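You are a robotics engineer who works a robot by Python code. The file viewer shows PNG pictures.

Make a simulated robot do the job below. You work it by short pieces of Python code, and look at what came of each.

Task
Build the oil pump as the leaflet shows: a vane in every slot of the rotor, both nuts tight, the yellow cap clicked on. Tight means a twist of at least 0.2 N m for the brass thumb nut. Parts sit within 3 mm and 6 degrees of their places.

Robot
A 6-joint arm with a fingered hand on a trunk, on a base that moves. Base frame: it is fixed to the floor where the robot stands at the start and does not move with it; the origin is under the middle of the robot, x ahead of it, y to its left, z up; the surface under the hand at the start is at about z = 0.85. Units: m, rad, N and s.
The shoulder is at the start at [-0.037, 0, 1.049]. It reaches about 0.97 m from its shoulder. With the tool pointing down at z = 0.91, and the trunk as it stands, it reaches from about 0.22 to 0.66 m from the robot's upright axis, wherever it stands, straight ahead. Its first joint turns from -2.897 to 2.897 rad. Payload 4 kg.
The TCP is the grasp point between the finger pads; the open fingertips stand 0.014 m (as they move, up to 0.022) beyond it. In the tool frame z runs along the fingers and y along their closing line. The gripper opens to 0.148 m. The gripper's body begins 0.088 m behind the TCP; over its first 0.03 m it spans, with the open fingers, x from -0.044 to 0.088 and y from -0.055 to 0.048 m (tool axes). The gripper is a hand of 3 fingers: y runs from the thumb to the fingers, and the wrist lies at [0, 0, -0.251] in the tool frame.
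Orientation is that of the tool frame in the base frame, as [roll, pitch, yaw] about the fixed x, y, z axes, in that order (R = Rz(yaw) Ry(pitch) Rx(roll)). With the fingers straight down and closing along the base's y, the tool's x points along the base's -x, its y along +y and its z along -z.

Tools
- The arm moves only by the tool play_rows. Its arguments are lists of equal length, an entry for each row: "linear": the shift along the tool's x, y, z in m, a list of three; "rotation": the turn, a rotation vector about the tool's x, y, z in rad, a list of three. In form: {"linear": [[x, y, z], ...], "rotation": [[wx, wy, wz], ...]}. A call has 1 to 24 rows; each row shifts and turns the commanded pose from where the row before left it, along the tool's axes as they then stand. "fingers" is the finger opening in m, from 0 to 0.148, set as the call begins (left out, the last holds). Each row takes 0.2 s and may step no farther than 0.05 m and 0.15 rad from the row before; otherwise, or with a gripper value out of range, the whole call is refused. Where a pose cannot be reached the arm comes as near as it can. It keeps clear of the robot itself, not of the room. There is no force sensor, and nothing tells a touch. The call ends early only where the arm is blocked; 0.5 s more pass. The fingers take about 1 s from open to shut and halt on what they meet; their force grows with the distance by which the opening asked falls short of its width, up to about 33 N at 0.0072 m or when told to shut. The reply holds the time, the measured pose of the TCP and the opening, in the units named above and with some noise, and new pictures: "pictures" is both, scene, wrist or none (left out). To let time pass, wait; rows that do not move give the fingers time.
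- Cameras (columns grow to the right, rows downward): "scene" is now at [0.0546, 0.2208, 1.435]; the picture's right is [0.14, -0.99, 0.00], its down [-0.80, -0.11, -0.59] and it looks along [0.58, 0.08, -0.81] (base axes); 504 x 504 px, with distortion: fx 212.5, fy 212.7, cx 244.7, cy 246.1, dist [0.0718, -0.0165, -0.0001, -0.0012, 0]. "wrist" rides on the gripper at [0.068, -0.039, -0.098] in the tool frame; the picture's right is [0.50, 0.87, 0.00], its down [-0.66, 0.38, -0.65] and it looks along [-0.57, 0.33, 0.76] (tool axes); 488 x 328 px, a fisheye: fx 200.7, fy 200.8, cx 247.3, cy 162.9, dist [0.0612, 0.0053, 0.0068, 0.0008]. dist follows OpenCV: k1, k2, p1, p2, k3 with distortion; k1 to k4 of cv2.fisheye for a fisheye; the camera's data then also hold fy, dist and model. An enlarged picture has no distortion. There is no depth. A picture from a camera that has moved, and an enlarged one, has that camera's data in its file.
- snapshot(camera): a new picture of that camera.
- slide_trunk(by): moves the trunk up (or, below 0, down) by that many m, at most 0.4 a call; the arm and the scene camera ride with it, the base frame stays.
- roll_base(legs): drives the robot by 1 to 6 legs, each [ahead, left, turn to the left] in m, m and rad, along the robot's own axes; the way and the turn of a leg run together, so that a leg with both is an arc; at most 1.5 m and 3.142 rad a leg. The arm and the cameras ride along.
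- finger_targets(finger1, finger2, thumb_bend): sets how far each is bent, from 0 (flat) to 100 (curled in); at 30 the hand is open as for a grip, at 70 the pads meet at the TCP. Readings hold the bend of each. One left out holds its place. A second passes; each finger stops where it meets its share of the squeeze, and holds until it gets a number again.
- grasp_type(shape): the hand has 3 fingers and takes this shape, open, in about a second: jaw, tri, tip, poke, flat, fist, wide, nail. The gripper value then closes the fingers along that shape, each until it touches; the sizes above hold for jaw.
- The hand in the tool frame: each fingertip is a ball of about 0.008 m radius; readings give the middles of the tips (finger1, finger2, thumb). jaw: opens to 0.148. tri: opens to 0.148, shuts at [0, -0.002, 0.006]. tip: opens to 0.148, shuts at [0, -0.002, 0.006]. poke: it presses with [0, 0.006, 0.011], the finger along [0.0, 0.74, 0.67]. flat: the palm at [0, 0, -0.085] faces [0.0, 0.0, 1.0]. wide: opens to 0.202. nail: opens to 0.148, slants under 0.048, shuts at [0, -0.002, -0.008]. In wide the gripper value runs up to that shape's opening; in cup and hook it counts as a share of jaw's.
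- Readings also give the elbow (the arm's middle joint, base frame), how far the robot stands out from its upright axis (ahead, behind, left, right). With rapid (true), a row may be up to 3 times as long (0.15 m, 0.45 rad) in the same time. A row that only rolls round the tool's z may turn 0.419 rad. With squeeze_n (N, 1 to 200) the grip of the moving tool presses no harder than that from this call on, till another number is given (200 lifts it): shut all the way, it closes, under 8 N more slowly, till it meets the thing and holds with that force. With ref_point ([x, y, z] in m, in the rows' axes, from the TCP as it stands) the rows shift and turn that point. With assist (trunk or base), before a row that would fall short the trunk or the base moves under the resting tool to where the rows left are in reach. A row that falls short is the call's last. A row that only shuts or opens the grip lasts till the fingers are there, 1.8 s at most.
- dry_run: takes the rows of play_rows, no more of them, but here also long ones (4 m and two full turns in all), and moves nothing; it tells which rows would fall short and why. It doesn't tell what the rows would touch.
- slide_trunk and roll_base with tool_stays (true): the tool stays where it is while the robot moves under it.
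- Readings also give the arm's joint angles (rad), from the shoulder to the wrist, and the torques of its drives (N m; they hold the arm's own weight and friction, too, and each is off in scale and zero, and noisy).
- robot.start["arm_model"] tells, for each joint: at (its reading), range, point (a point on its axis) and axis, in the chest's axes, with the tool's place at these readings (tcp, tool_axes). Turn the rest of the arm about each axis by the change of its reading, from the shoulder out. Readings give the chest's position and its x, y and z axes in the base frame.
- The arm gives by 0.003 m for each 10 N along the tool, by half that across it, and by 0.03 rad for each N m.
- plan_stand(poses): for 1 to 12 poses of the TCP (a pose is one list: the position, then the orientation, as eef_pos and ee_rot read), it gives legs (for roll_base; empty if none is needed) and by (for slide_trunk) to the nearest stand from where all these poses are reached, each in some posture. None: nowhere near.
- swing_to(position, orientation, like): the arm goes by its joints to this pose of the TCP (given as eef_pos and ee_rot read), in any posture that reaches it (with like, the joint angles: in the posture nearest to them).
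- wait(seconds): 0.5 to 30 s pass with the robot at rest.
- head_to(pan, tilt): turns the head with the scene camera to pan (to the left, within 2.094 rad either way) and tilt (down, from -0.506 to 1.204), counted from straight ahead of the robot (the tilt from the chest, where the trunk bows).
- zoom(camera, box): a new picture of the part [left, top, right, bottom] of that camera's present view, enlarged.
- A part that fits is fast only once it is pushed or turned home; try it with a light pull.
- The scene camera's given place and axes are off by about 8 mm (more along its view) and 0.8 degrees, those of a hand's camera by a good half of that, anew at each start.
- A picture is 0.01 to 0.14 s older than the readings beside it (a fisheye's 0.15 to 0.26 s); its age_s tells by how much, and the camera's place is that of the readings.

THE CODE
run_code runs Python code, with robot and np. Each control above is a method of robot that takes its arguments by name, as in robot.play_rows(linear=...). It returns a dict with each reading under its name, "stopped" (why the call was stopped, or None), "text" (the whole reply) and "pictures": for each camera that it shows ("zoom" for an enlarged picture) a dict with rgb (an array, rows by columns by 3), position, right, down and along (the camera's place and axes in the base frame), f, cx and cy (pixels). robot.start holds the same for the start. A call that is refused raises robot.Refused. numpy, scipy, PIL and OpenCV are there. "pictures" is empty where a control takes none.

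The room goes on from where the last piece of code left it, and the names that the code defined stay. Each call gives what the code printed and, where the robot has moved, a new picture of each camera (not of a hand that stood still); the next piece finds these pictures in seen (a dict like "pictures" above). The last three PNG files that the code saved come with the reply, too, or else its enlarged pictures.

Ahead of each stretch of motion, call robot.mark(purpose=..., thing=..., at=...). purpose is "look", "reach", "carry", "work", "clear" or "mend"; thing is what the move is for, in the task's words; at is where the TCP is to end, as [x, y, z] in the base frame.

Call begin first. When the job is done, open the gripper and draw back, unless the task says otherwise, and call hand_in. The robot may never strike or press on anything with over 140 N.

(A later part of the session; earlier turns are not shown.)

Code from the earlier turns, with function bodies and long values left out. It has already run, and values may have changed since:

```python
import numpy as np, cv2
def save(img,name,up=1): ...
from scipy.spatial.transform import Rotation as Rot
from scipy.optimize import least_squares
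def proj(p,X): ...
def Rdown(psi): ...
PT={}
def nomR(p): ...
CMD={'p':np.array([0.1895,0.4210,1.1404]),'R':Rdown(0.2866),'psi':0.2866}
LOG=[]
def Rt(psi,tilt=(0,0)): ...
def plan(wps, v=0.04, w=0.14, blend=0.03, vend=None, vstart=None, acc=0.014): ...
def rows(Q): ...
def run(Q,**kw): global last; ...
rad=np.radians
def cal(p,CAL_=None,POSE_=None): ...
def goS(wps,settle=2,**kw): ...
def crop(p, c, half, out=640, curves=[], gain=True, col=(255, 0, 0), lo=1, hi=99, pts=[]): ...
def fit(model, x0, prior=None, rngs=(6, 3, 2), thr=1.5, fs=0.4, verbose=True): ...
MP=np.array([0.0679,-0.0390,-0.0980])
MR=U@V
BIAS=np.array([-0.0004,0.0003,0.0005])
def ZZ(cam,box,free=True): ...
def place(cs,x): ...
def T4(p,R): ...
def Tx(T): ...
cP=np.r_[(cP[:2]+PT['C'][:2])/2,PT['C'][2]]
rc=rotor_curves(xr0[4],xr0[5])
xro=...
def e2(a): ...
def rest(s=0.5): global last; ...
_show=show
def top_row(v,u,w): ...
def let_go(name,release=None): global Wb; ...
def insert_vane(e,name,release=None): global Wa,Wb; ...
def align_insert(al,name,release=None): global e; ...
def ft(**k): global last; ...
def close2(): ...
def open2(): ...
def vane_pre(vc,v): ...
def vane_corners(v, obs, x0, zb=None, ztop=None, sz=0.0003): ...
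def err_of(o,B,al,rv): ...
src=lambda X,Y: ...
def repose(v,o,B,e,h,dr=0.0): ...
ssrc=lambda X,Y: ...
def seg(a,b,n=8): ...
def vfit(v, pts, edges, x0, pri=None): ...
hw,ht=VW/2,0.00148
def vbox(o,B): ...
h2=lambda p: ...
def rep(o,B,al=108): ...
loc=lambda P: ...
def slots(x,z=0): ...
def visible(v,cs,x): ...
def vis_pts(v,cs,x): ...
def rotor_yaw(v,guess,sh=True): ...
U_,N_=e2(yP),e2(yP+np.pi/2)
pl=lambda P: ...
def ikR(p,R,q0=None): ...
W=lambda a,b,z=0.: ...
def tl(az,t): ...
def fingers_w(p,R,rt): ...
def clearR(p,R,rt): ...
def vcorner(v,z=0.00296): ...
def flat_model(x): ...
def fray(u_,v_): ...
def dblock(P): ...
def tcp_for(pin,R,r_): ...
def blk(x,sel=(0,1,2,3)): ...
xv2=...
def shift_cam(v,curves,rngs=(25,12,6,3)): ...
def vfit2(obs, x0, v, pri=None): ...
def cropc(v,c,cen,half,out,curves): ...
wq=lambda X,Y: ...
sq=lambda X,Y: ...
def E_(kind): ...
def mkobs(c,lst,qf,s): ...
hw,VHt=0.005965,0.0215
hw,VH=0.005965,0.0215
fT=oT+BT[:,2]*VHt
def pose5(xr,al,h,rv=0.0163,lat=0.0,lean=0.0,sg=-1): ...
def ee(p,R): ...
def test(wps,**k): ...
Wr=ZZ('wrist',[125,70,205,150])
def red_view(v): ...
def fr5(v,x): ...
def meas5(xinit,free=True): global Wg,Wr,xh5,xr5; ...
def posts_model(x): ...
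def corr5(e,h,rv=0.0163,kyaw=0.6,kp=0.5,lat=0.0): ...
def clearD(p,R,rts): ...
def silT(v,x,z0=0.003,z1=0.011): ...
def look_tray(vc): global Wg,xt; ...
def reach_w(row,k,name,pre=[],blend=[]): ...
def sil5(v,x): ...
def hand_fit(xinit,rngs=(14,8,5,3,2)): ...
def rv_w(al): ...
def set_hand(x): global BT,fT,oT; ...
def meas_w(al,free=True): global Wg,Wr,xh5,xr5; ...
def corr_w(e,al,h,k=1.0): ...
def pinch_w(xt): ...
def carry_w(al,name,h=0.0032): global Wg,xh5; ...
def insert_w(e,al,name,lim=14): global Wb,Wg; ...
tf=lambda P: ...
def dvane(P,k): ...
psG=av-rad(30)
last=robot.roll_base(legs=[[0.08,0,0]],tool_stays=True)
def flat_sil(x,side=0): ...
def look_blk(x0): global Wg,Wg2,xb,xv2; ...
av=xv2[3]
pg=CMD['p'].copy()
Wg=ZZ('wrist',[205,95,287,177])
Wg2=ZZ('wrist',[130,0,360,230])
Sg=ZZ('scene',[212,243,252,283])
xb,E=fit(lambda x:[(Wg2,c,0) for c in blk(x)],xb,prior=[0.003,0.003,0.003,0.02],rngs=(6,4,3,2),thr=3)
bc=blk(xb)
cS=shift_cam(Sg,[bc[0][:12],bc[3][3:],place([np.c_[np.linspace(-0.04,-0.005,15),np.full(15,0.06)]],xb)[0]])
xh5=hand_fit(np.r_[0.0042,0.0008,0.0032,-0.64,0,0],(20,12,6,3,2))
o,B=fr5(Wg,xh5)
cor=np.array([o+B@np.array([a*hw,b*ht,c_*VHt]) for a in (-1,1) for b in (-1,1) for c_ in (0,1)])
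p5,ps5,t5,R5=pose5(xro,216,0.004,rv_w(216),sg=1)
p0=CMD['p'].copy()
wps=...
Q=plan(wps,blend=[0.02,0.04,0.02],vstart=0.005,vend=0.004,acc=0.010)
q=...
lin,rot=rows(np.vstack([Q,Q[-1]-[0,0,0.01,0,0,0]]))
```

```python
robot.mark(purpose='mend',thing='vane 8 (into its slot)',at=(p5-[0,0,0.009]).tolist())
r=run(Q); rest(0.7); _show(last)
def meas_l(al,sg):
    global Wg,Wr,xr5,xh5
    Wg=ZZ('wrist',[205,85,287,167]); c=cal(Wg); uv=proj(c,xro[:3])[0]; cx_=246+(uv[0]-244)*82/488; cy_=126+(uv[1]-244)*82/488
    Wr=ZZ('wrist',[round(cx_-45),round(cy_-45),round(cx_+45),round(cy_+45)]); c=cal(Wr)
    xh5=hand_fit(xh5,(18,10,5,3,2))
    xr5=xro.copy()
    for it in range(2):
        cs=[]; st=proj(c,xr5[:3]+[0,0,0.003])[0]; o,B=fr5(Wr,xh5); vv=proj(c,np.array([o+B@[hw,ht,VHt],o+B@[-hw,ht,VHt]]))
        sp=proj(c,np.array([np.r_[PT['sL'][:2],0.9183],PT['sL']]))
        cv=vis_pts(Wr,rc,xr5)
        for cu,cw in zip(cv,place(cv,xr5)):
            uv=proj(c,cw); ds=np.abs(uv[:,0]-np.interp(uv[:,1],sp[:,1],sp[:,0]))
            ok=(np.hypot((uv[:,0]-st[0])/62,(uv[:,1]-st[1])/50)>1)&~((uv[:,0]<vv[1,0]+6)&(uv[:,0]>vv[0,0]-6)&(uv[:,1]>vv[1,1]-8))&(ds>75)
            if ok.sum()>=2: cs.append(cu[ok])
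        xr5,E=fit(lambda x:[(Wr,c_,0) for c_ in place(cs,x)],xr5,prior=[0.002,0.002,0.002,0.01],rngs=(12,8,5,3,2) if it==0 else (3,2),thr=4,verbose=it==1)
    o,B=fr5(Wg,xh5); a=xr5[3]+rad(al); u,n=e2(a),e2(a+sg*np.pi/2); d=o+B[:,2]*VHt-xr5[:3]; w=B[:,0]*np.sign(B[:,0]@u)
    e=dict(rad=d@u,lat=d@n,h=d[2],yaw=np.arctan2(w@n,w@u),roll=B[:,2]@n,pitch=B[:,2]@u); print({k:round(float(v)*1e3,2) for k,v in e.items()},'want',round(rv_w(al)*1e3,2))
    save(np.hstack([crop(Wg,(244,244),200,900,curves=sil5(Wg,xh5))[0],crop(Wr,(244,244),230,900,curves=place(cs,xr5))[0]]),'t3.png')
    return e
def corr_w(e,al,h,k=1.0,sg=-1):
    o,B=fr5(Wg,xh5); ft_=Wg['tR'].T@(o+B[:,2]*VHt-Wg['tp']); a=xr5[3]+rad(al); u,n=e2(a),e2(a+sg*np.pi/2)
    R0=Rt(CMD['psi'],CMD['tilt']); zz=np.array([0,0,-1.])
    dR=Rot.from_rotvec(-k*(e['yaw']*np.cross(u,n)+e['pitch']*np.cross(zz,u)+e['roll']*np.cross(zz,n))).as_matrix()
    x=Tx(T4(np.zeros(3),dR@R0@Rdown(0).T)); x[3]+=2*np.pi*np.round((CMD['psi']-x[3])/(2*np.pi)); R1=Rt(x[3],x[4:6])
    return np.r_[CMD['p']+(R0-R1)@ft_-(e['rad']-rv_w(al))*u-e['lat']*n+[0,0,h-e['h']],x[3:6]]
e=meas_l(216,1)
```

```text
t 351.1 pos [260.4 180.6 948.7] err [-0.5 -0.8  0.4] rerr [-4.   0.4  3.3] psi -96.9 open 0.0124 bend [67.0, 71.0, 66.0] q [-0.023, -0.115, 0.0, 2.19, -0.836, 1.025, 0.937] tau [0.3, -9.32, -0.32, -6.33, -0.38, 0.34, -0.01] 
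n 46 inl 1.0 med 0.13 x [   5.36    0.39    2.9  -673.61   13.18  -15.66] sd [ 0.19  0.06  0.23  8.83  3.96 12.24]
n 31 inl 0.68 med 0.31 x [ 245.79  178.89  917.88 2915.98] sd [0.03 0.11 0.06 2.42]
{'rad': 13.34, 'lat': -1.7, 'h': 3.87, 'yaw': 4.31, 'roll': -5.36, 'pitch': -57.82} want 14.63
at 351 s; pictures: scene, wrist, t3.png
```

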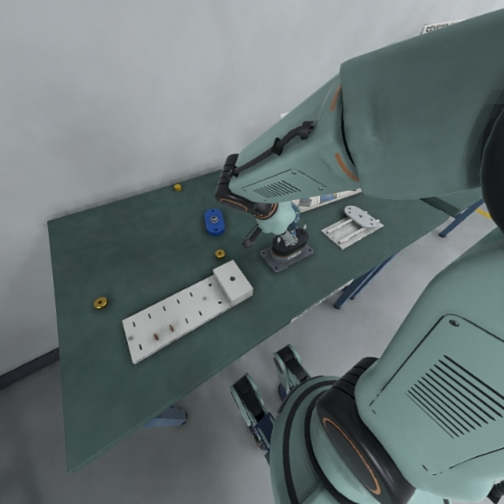

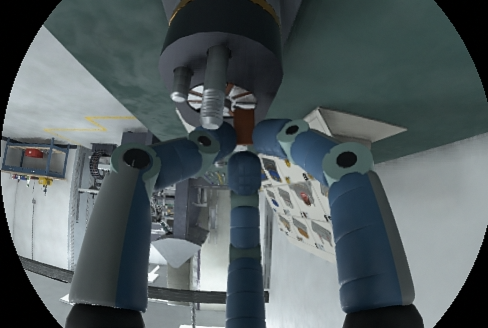

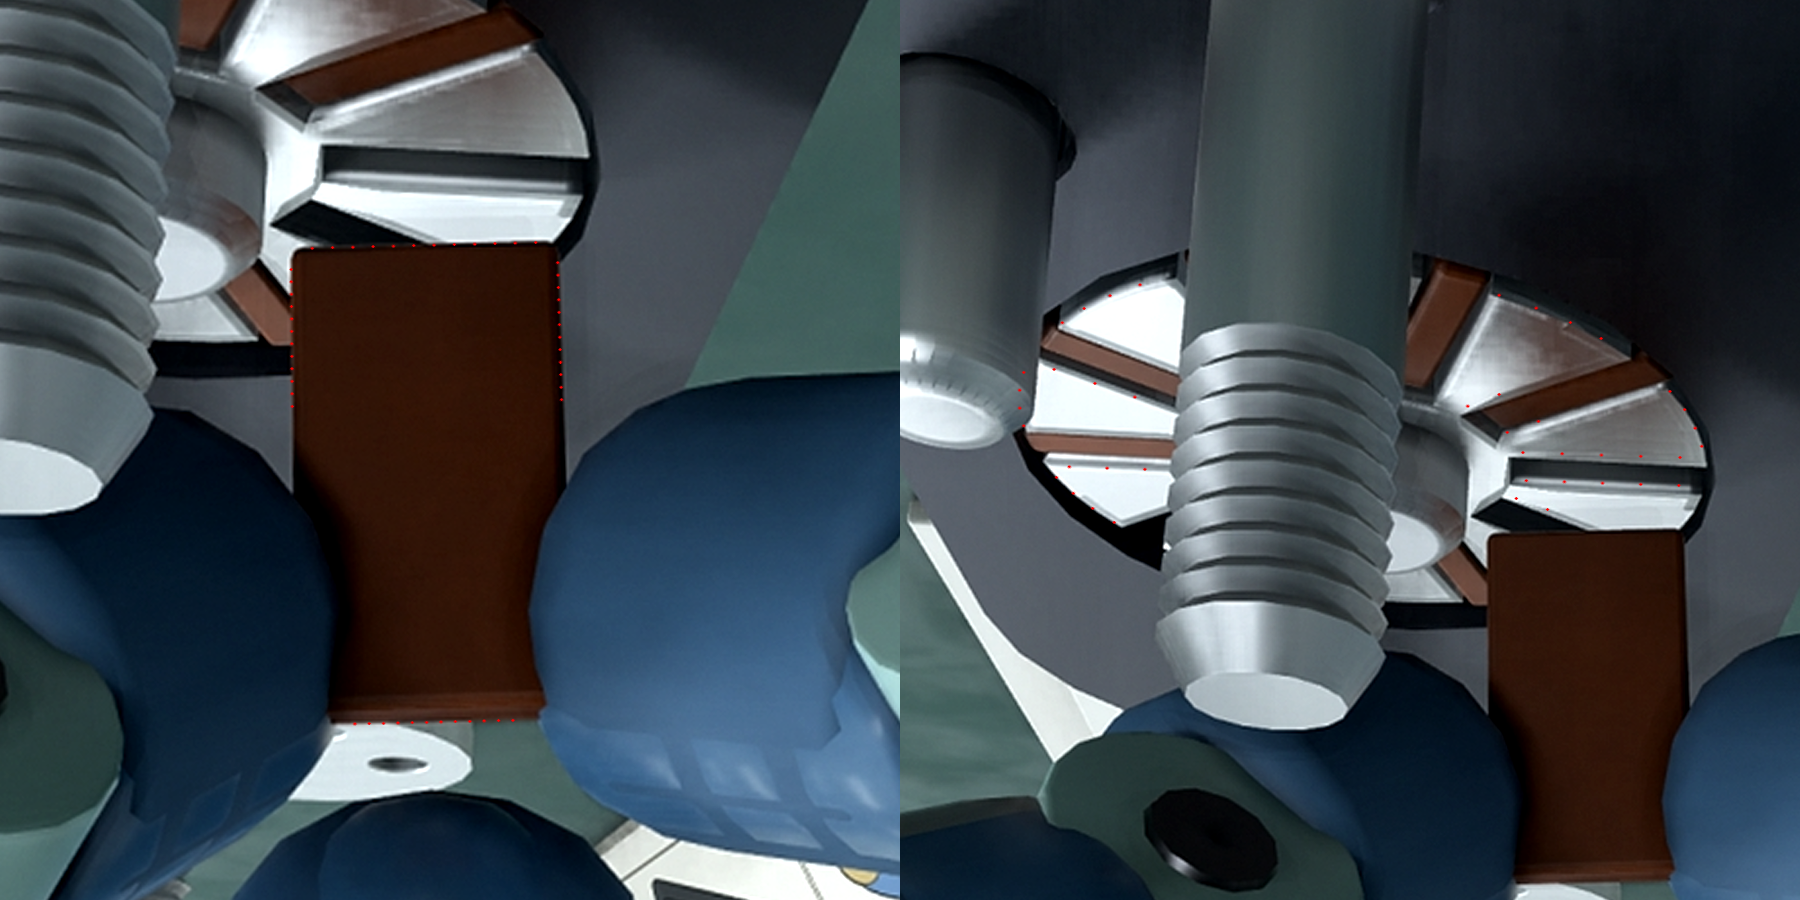

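```python
def meas_l(al,sg,new=True):
    global Wg,Wr,xr5,xh5
    if new:
        Wg=ZZ('wrist',[205,85,287,167]); c=cal(Wg); uv=proj(c,xro[:3])[0]; cx_=246+(uv[0]-244)*82/488; cy_=126+(uv[1]-244)*82/488
        Wr=ZZ('wrist',[round(cx_-45),round(cy_-45),round(cx_+45),round(cy_+45)]); xh5=hand_fit(xh5,(10,5,3,2))
    c=cal(Wr); xr5=xro.copy()
    for it in range(3):
        cs=[]; st=proj(c,xr5[:3]+[0,0,0.003])[0]; o,B=fr5(Wr,xh5); vv=proj(c,np.array([o+B@[hw,ht,VHt],o+B@[-hw,ht,VHt]]))
        sp=proj(c,np.array([np.r_[PT['sL'][:2],0.9183],PT['sL']])); dp=proj(c,cP+0.030*U_+0.017*N_+[0,0,0.04])[0]
        for cu,cw in zip(rc,place(rc,xr5)):
            uv=proj(c,cw); ds=np.abs(uv[:,0]-np.interp(uv[:,1],sp[:,1],sp[:,0])); px=Wr['rgb'][np.clip(uv[:,1].astype(int),0,487),np.clip(uv[:,0].astype(int),0,487)].astype(float)
            ok=(np.hypot((uv[:,0]-st[0])/62,(uv[:,1]-st[1])/50)>1)&~((uv[:,0]<vv[1,0]+6)&(uv[:,0]>vv[0,0]-6)&(uv[:,1]>vv[1,1]-8))&(ds>70)&(uv[:,0]>dp[0]+42)&(px[:,2]-px[:,0]<35)
            if ok.sum()>=2: cs.append(cu[ok])
        xr5[3]=xro[3]
        xr5,E=fit(lambda x:[(Wr,c_,0) for c_ in place(cs,x)],xr5,prior=[0.002,0.002,0.002,0.0005],rngs=(12,8,5,3) if it==0 else (4,3,2),thr=4,verbose=it==2)
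    o,B=fr5(Wg,xh5); a=xr5[3]+rad(al); u,n=e2(a),e2(a+sg*np.pi/2); d=o+B[:,2]*VHt-xr5[:3]; w=B[:,0]*np.sign(B[:,0]@u)
    e=dict(rad=d@u,lat=d@n,h=d[2],yaw=np.arctan2(w@n,w@u),roll=B[:,2]@n,pitch=B[:,2]@u); print({k:round(float(v)*1e3,2) for k,v in e.items()},'want',round(rv_w(al)*1e3,2))
    save(np.hstack([crop(Wg,(244,244),200,900,curves=sil5(Wg,xh5))[0],crop(Wr,(244,244),200,900,curves=place(cs,xr5))[0]]),'t3.png')
    return e
e=meas_l(216,1,False); print(xro*1e3)
```

```text
n 40 inl 0.68 med 0.3 x [ 246.79  176.46  916.14 2878.23] sd [0.04 0.14 0.07 0.48]
{'rad': 13.33, 'lat': 1.43, 'h': 5.61, 'yaw': 42.07, 'roll': -7.54, 'pitch': -57.57} want 14.63
[ 246.1     178.6     918.3    2878.3008]
at 351 s; pictures: t3.png
```

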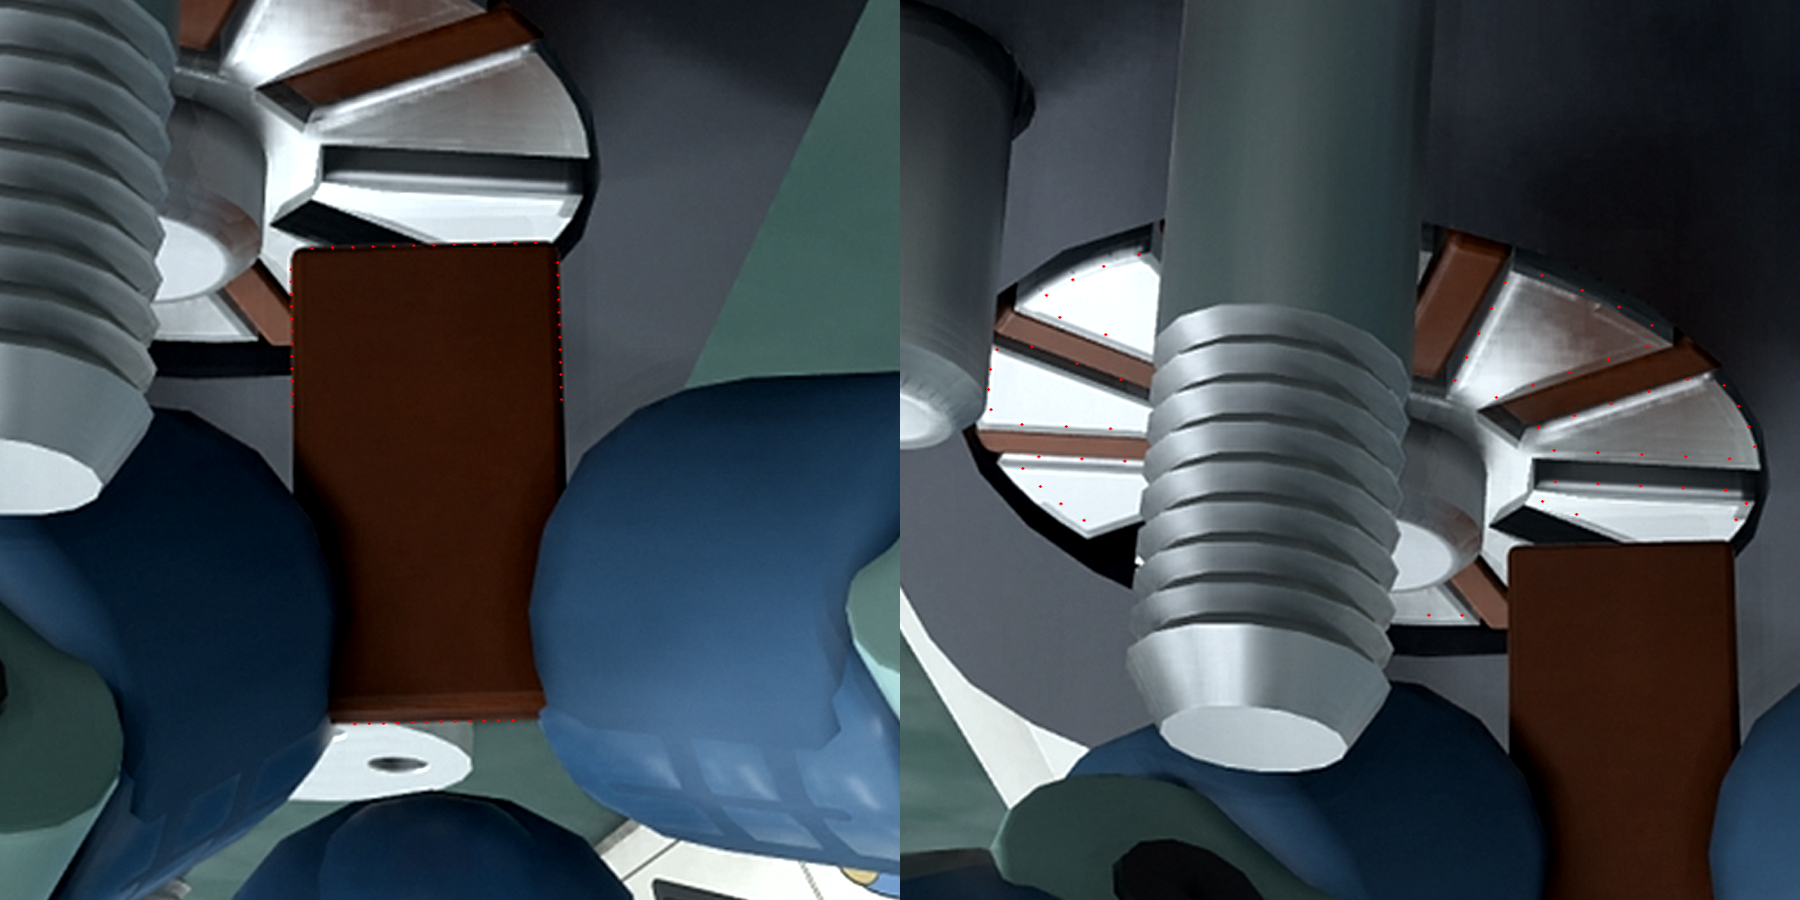

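```python
Sg=ZZ('scene',[270,220,308,258]); save(crop(Sg,(252,252),252,1008)[0],'t4.png'); save(crop(Wr,(244,244),244,1464)[0][300:1250],'t2.png')
```

```text
at 351 s; pictures: t4.png, t2.png
```

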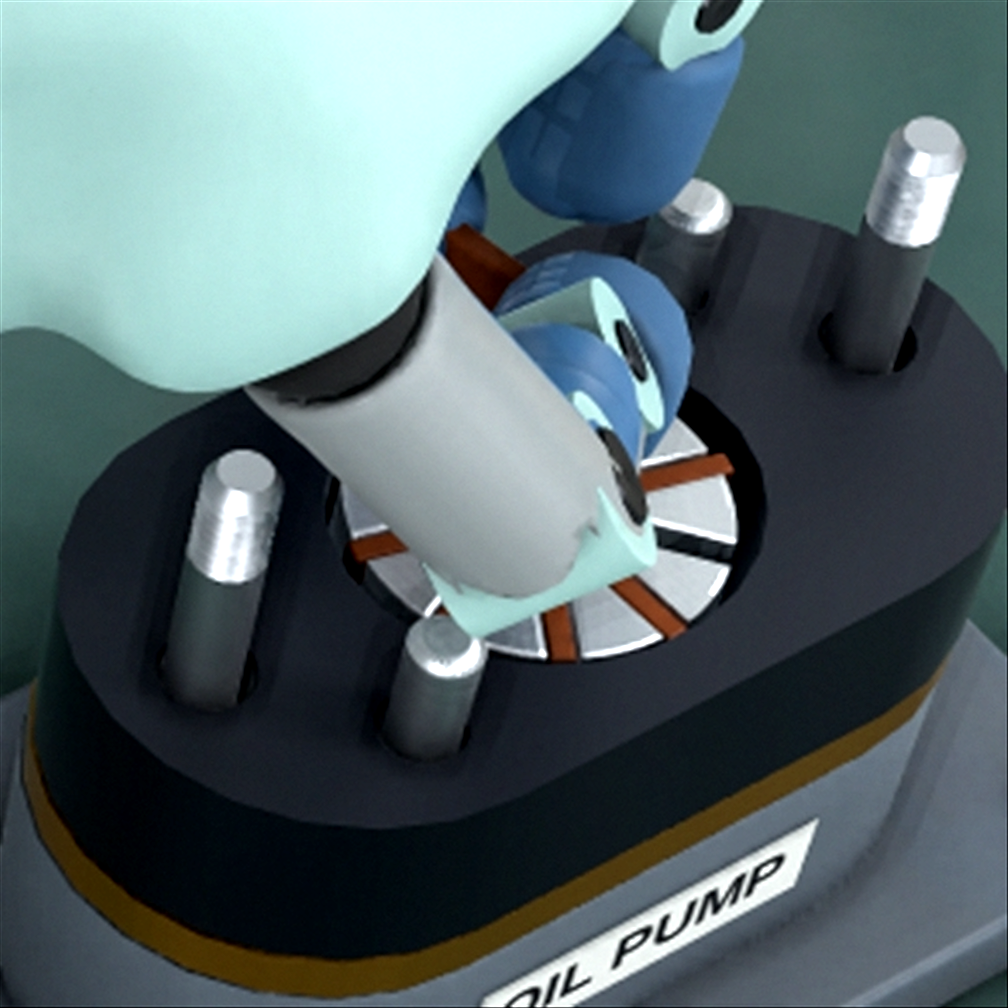

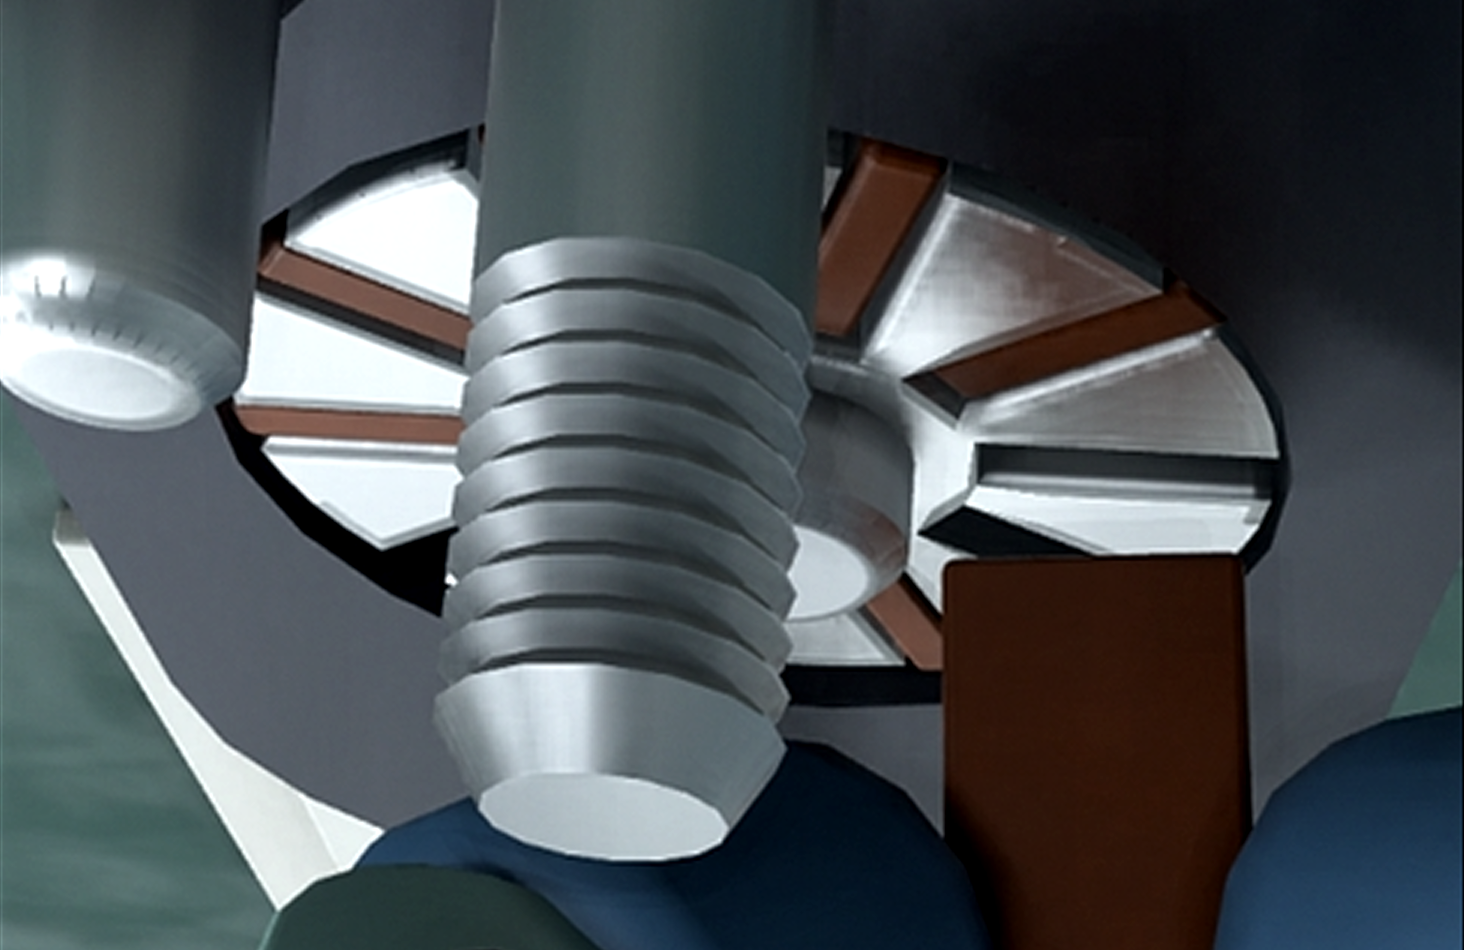

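```python
def corner(x,al,s,r=0.02045,w=0.0018,z=-0.0004):
    a=x[3]+rad(al); return x[:3]+np.sqrt(r*r-w*w)*e2(a)+s*w*e2(a+np.pi/2)+[0,0,z]
obs=[(216,1,(1278,459),0.0021,0),(216,-1,(1268,501),0.0021,0),(36,1,(262,443),0.0018,-0.0004),(72,-1,(381,549),0.002,-0.0002),(144,-1,(904,666),0.002,-0.0002),(0,-1,(285,243),0.002,-0.0002),(0,1,(257,293),0.0018,-0.0004),(252,1,(1162,292),0.002,-0.0001),(252,-1,(1213,333),0.0018,-0.0004),(288,-1,(949,192),0.0018,-0.0004)]
c=cal(Wr)
def f(x): return np.concatenate([proj(c,corner(x,al,s,w=w,z=z))[0]-[q[0]/3,(q[1]+300)/3] for al,s,q,w,z in obs]+[[(x[3]-xro[3])/0.003]])
s=least_squares(f,xro,x_scale=1e-3); print(s.x*1e3,s.fun.round(1)); xm=s.x
o,B=fr5(Wg,xh5); a=xm[3]+rad(216); u,n=e2(a),e2(a+np.pi/2); d=o+B[:,2]*VHt-xm[:3]; print(d@u,d@n,d[2])
cS=shift_cam(Sg,[cw for cu,cw in zip(rc,place(rc,xm)) if 20<np.degrees(np.arctan2(cu[:,1].mean(),cu[:,0].mean()))%360<125],rngs=(14,8,4,2))
cor=vbox(o,B)
save(cropc(Sg,cS,(262,210),130,1040,[np.array([o+B@np.array([a_*hw,b*ht,0]) for a_ in np.linspace(-1,1,9) for b in (-1,1)])]+place(rc,xm)),'t4.png')
```

```text
[ 246.0642  178.4729  917.9953 2878.1039] [-0.4 -0.3  0.4  2.2  1.1  1.2  0.2  0.3 -0.6 -0.3  1.9  1.1 -1.9 -2.7 -1.3 -0.   1.4 -0.1 -0.7 -1.  -0.1]
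0.013288453201519734 -0.0007072563071816813 0.003755826586777422
n 29 inl 0.79 med 0.16 x [-0.27  0.1 ] sd [0.03 0.03]
at 351 s; pictures: t4.png
```

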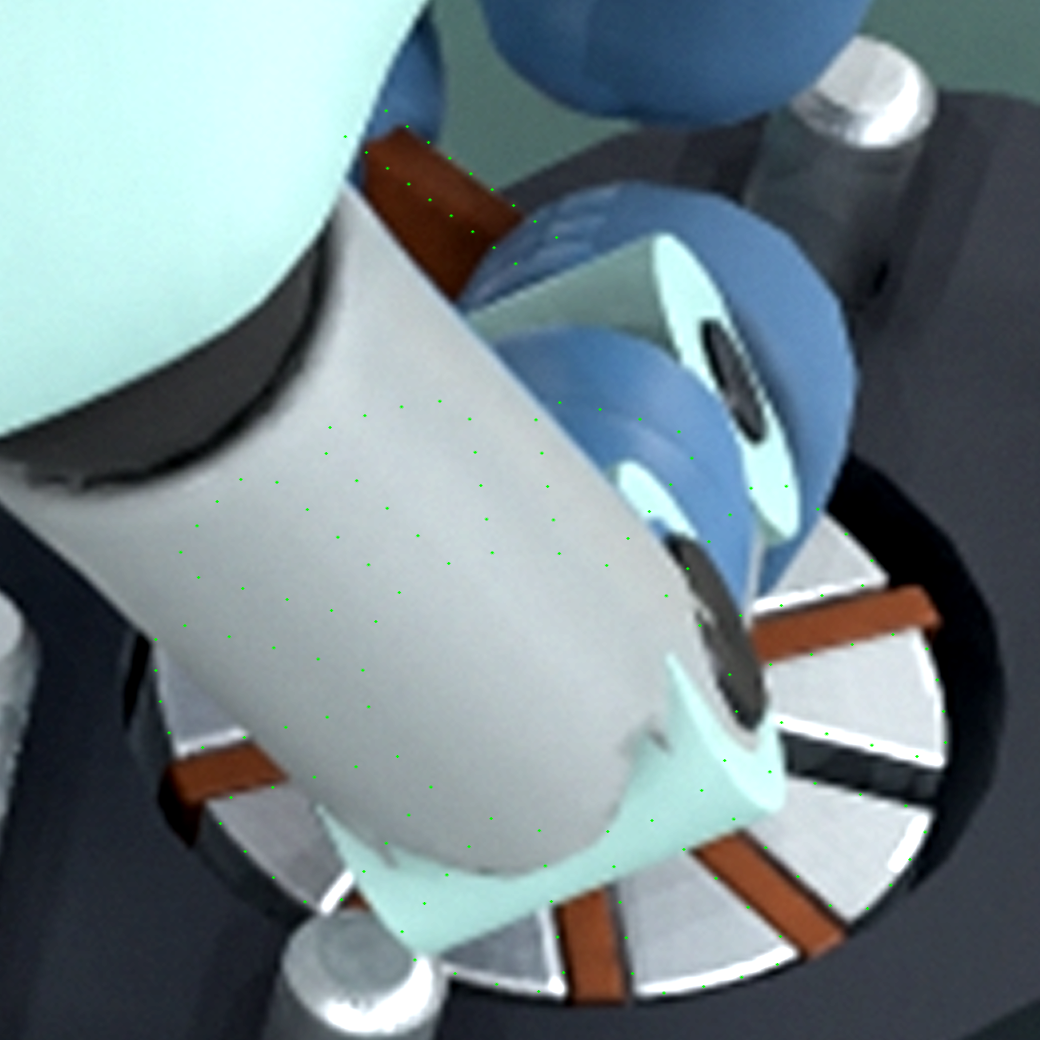

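```python
import inspect
xr5=xm.copy()
def e_of(al,sg):
    o,B=fr5(Wg,xh5); a=xr5[3]+rad(al); u,n=e2(a),e2(a+sg*np.pi/2); d=o+B[:,2]*VHt-xr5[:3]; w=B[:,0]*np.sign(B[:,0]@u)
    e=dict(rad=d@u,lat=d@n,h=d[2],yaw=np.arctan2(w@n,w@u),roll=B[:,2]@n,pitch=B[:,2]@u); print({k:round(float(v)*1e3,2) for k,v in e.items()},'want',round(rv_w(al)*1e3,2))
    return e
e=e_of(216,1)
q=corr_w(e,216,0.0016,k=1,sg=1)
print(q-np.r_[CMD['p'],CMD['psi'],CMD['tilt']])
save(np.hstack([crop(Wg,(244,244),244,900,curves=sil5(Wg,xh5))[0],crop(Wr,(244,244),244,900,curves=place(rc,xr5))[0]]),'t3.png')
```

```text
{'rad': 13.29, 'lat': -0.71, 'h': 3.76, 'yaw': 42.19, 'roll': -7.54, 'pitch': -57.57} want 14.63
[-0.0005  0.0003 -0.0022 -0.0623  0.0148 -0.016 ]
at 351 s; pictures: t3.png
```

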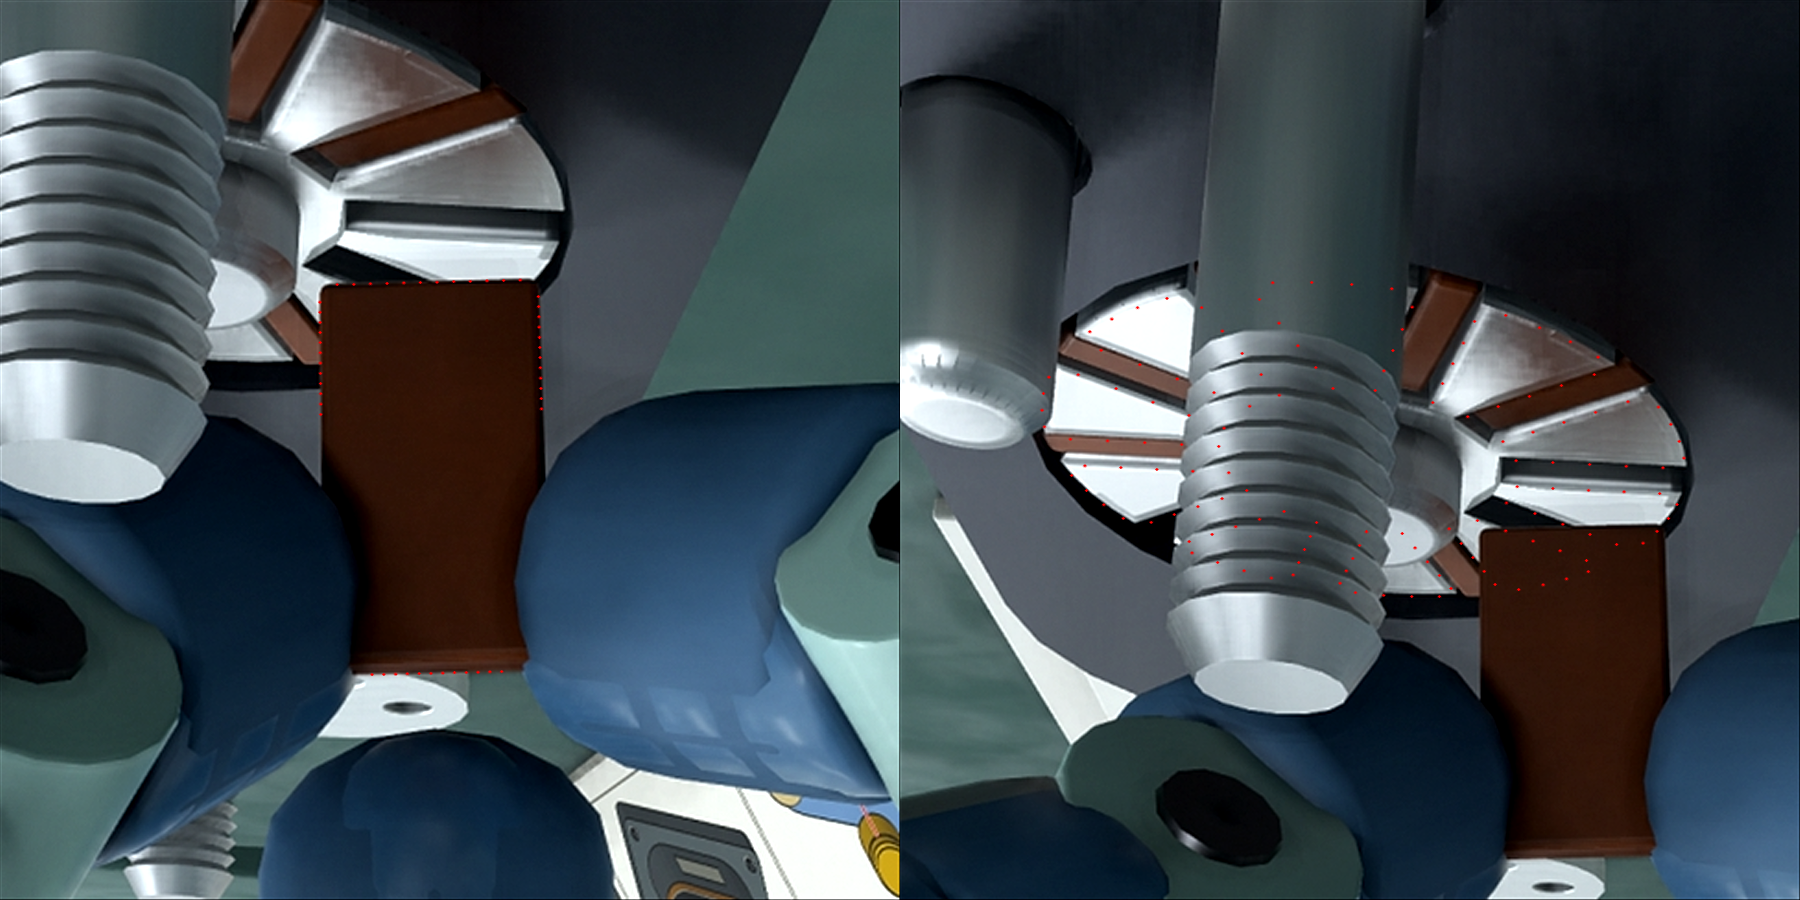

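```python
e['rad']-=0.0001
q=corr_w(e,216,0.0017,k=0.9,sg=1)
q0=np.r_[CMD['p'],CMD['psi'],CMD['tilt']]
run(np.array([q0+(q-q0)*t for t in (0.4,0.8,1.0)])); rest(0.6)
Wg=ZZ('wrist',[205,85,287,167]); c=cal(Wg); uv=proj(c,xro[:3])[0]; cx_=246+(uv[0]-244)*82/488; cy_=126+(uv[1]-244)*82/488
Wr=ZZ('wrist',[round(cx_-45),round(cy_-45),round(cx_+45),round(cy_+45)]); xh5=hand_fit(xh5,(10,5,3,2))
e=e_of(216,1)
save(np.hstack([crop(Wg,(244,180),140,900,curves=sil5(Wg,xh5)+place(rc,xr5))[0],crop(Wr,(244,244),200,900,curves=place(rc,xr5))[0]]),'t3.png')
```

```text
n 48 inl 0.92 med 0.18 x [   5.41    0.4     2.87 -668.93   13.08  -15.98] sd [ 0.2   0.07  0.26  9.46  4.76 13.58]
{'rad': 15.14, 'lat': 0.12, 'h': 2.48, 'yaw': 3.92, 'roll': -5.93, 'pitch': -6.42} want 14.63
at 353 s; pictures: scene, wrist, t3.png
```

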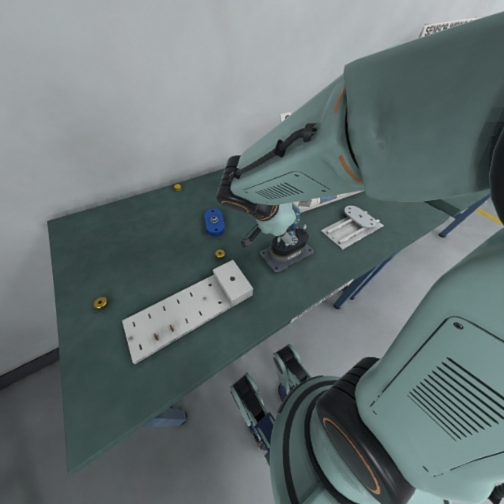

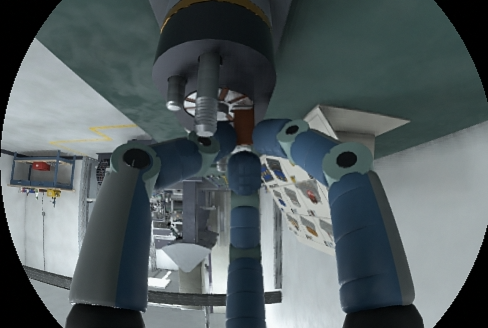

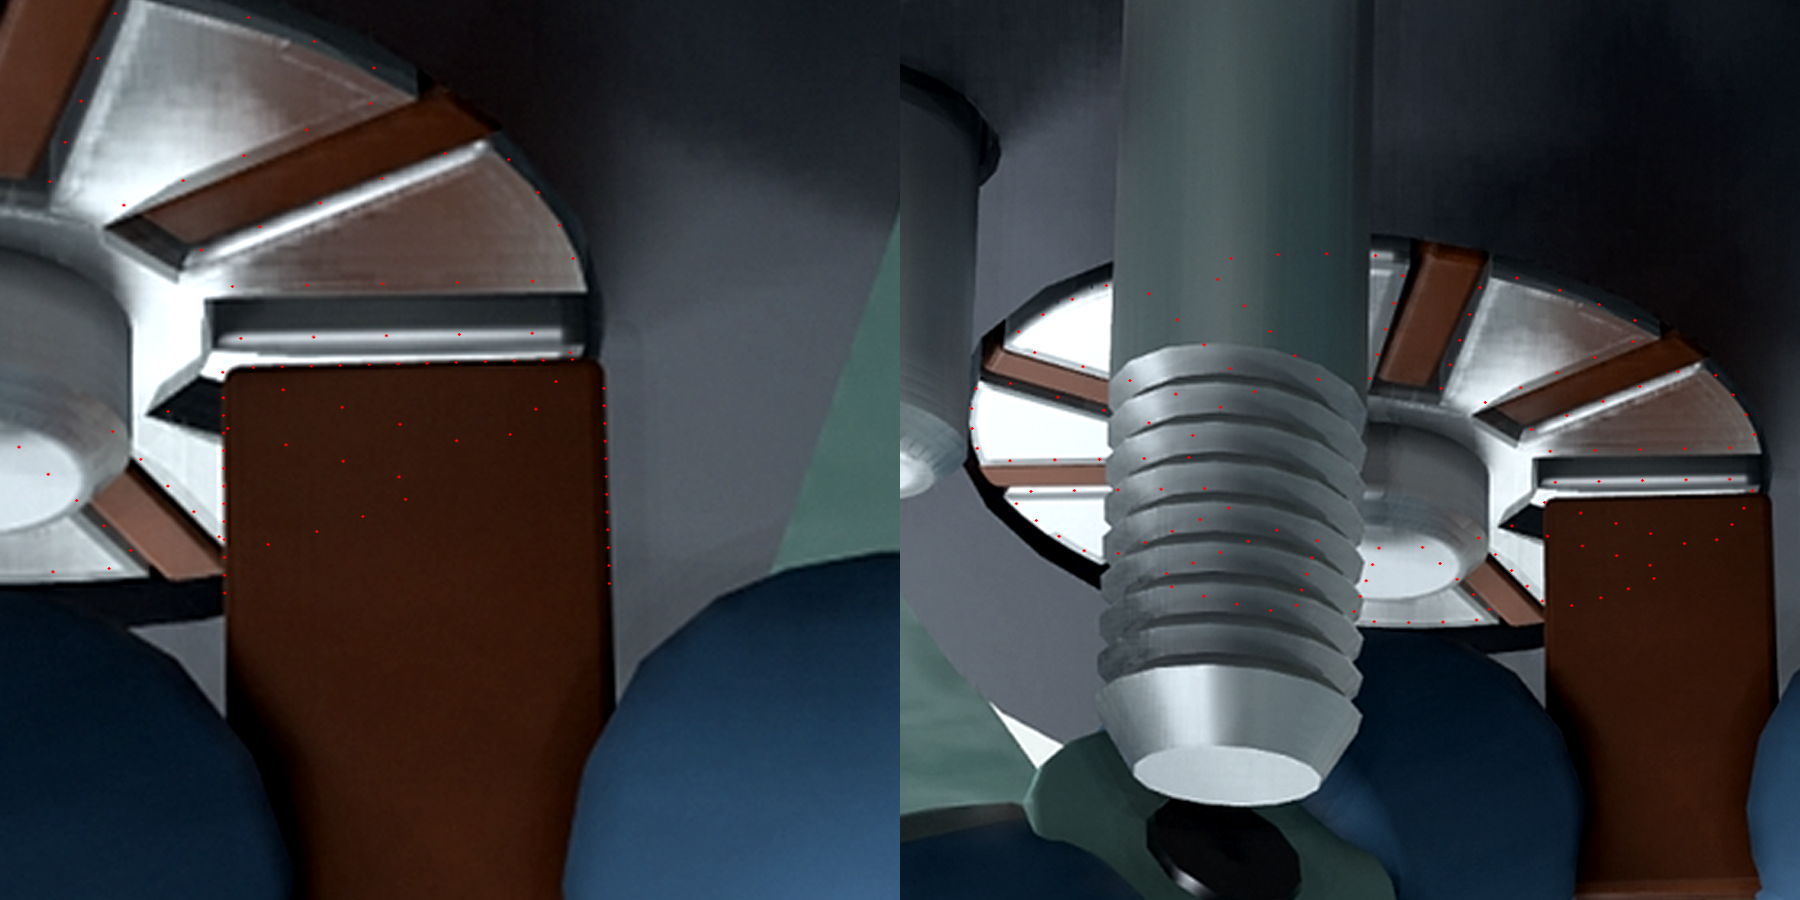

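```python
print(last['eef_pos'],CMD['p'],BIAS,Wg['tp'])
im,M=crop(Wr,(244,200),210,1700,pts=[proj(cal(Wr),corner(xr5,al,s))[0] for al in range(0,360,36) for s in (-1,1)])
save(im[350:1350],'t3.png'); Mc=M
```

```text
[0.2607, 0.1815, 0.9483] [0.2607 0.1819 0.9463] [-0.0004  0.0003  0.0005] [0.2607 0.1817 0.9476]
at 353 s; pictures: t3.png
```

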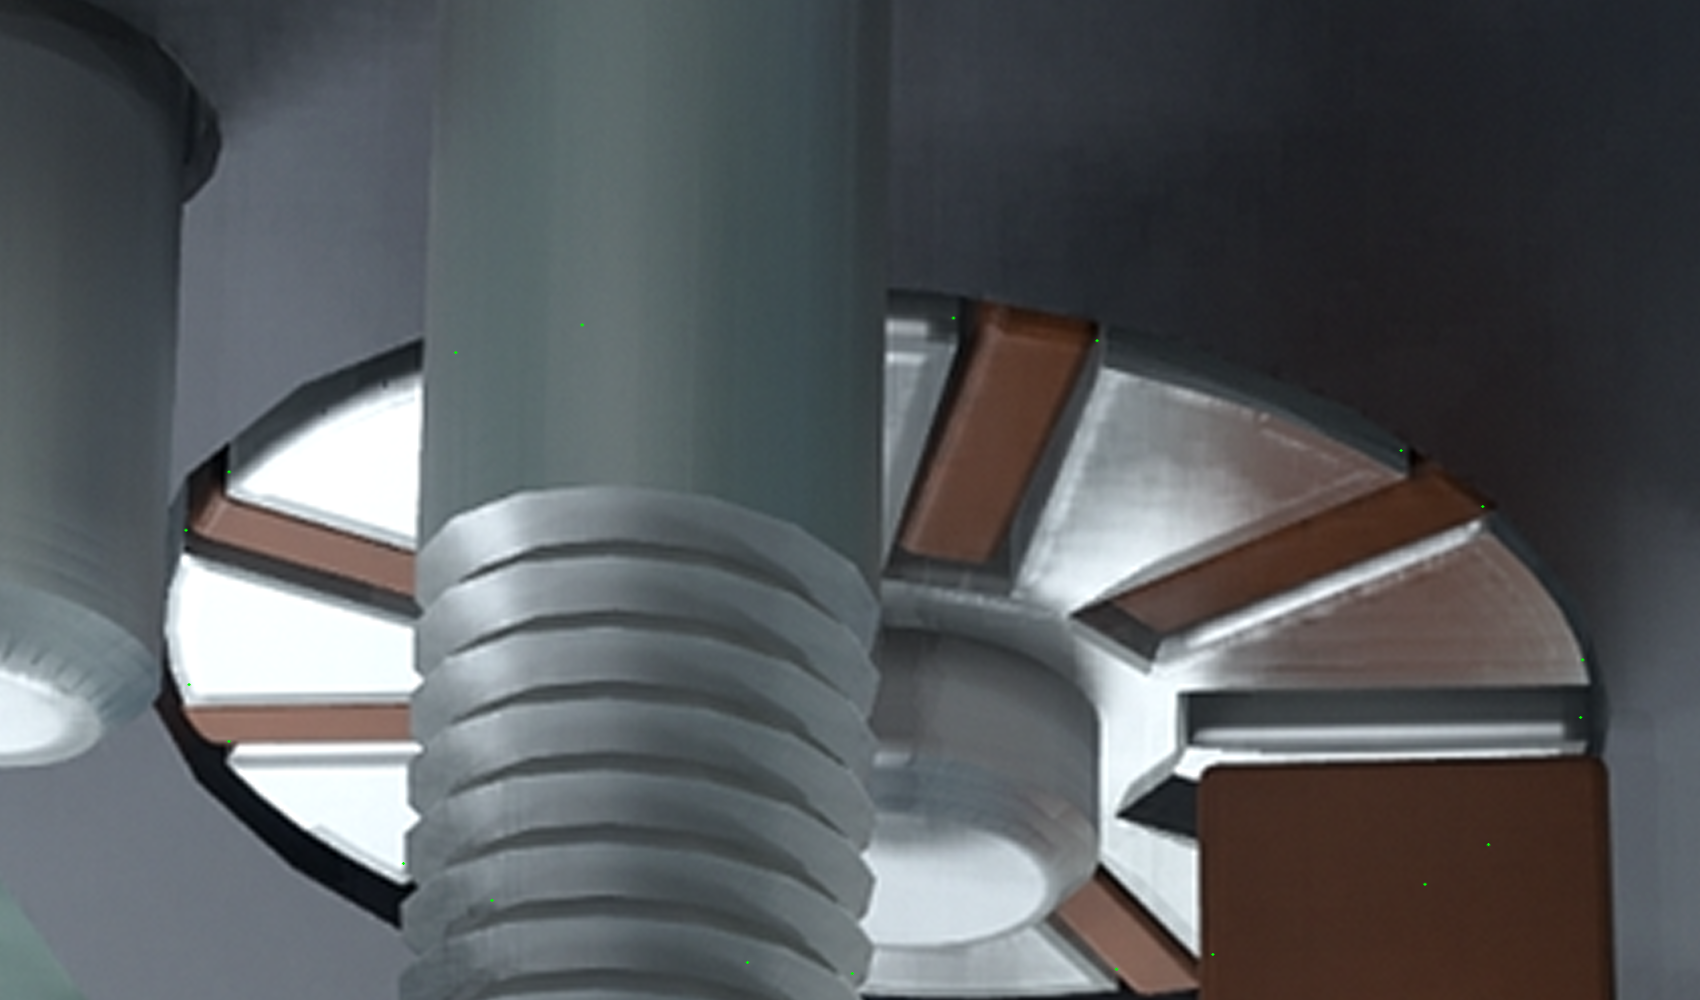

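```python
P=[];T=[]
for i in range(12):
    r=robot.snapshot(camera='wrist'); v=r['pictures']['wrist']
    P.append(np.r_[v['position']-nomR(v)@MR.T@MP, r.get('eef_pos',[0,0,0])])
P=np.array(P); print(P.mean(0)*1e3,P.std(0)*1e3); print(list(r.keys()))
for c_,r_ in LOG[-5:]: print((c_['p']*1e3).round(1),(np.array(r_['eef_pos'])-c_['p']).round(4),np.round(r_.get('joint_torques',r_.get('torques',[0])),1))
print(list(last.keys()))
px=np.array([[1588,686],[1586,742],[1408,468],[1488,520],[1100,360],[957,340],[228,494],[186,552],[190,705]])+[0,350]
uv=(px-Mc[:,2])/Mc[0,0]
cor=[(216,-1),(216,1),(180+72,1),(252,-1),(288,-1),(288,1),(0,-1),(0,1),(36,-1)]
c=cal(Wr)
for al in range(0,360,36):
    for s in (-1,1):
        print(al,s,((proj(c,corner(xr5,al,s))[0]@Mc[:,:2].T+Mc[:,2])-[0,350]).round(),end=';')
```

```text
[261.0346 181.512  947.7152   0.       0.       0.    ] [0. 0. 0. 0. 0. 0.]
['stopped', 'text', 'taken', 'pictures']
[248.1 337.6 885.8] [-0.0001 -0.0008 -0.0001] [0]
[248.1 337.6 887. ] [ 0.0006 -0.0004 -0.001 ] [0]
[248.1 337.6 890.8] [ 0.0009 -0.0023 -0.0008] [0]
[260.9 181.4 948.3] [-0.0005 -0.0008  0.0002] [0]
[260.7 181.9 946.3] [ 0.     -0.0004  0.0019] [0]
['stopped', 'text', 'clock', 'eef_pos', 'ee_rot', 'opening', 'shape', 'bend', 'fingertips', 'joint angles', 'joint torques', 'elbow', 'trunk travel left (down, up)', 'robot x, y, heading', 'stands out', 'chest position', 'chest axes', 'head pan, tilt', 'pictures']
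0 -1 [229. 471.];0 1 [186. 530.];36 -1 [189. 684.];36 1 [228. 741.];72 -1 [403. 863.];72 1 [492. 900.];108 -1 [747. 962.];108 1 [852. 973.];144 -1 [1116.  969.];144 1 [1212.  954.];180 -1 [1425.  884.];180 1 [1488.  844.];216 -1 [1580.  717.];216 1 [1582.  659.];252 -1 [1482.  506.];252 1 [1401.  450.];288 -1 [1097.  340.];288 1 [953. 318.];324 -1 [582. 324.];324 1 [455. 352.];
at 353 s; pictures: none, as the robot has not moved
```

```python
for c_,r_ in LOG[-4:]: print((c_['p']*1e3).round(1),np.round(r_['joint torques'],1),r_['bend'])
print(np.round(last['joint torques'],1),last['bend'],last['fingertips'])
cor=[(216,1),(216,-1),(252,1),(252,-1),(288,-1),(288,1),(0,-1),(0,1),(36,-1)]
f=lambda x:np.concatenate([proj(c,corner(x,al,s))[0]-u for (al,s),u in zip(cor,uv)])
s=least_squares(f,xr5,x_scale=1e-3); print(s.x*1e3,(f(s.x)*4.05).round(0))
S=ZZ('scene',[262,208,322,268]); save(crop(S,(252,252),250,1000)[0],'t3.png')
```

```text
[248.1 337.6 887. ] [  1.3 -18.9  -0.4  -5.6   0.4   0.8   0. ] [67.0, 71.0, 66.0]
[248.1 337.6 890.8] [  1.1 -18.6  -0.2  -5.6   0.4   0.8   0. ] [67.0, 71.0, 66.0]
[260.9 181.4 948.3] [ 0.7 -9.9 -0.3 -6.3 -0.3  0.3 -0. ] [67.0, 71.0, 66.0]
[260.7 181.9 946.3] [ 0.7 -9.7 -0.4 -6.6 -0.3  0.3 -0. ] [67.0, 71.0, 66.0]
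[ 0.3 -9.2 -0.2 -6.2 -0.4  0.3  0. ] [67.0, 71.0, 66.0] [[0.0117, 0.0069, 0.0061], [-0.0058, 0.0034, 0.003], [-0.0002, -0.0141, 0.0065]]
[ 246.0797  178.935   918.8587 2879.3904] [ 1. -7.  1. -5. -1.  3.  1.  7.  1.  2. -1. -0.  0. -1. -1. -1. -1.  0.]
at 353 s; pictures: t3.png
```

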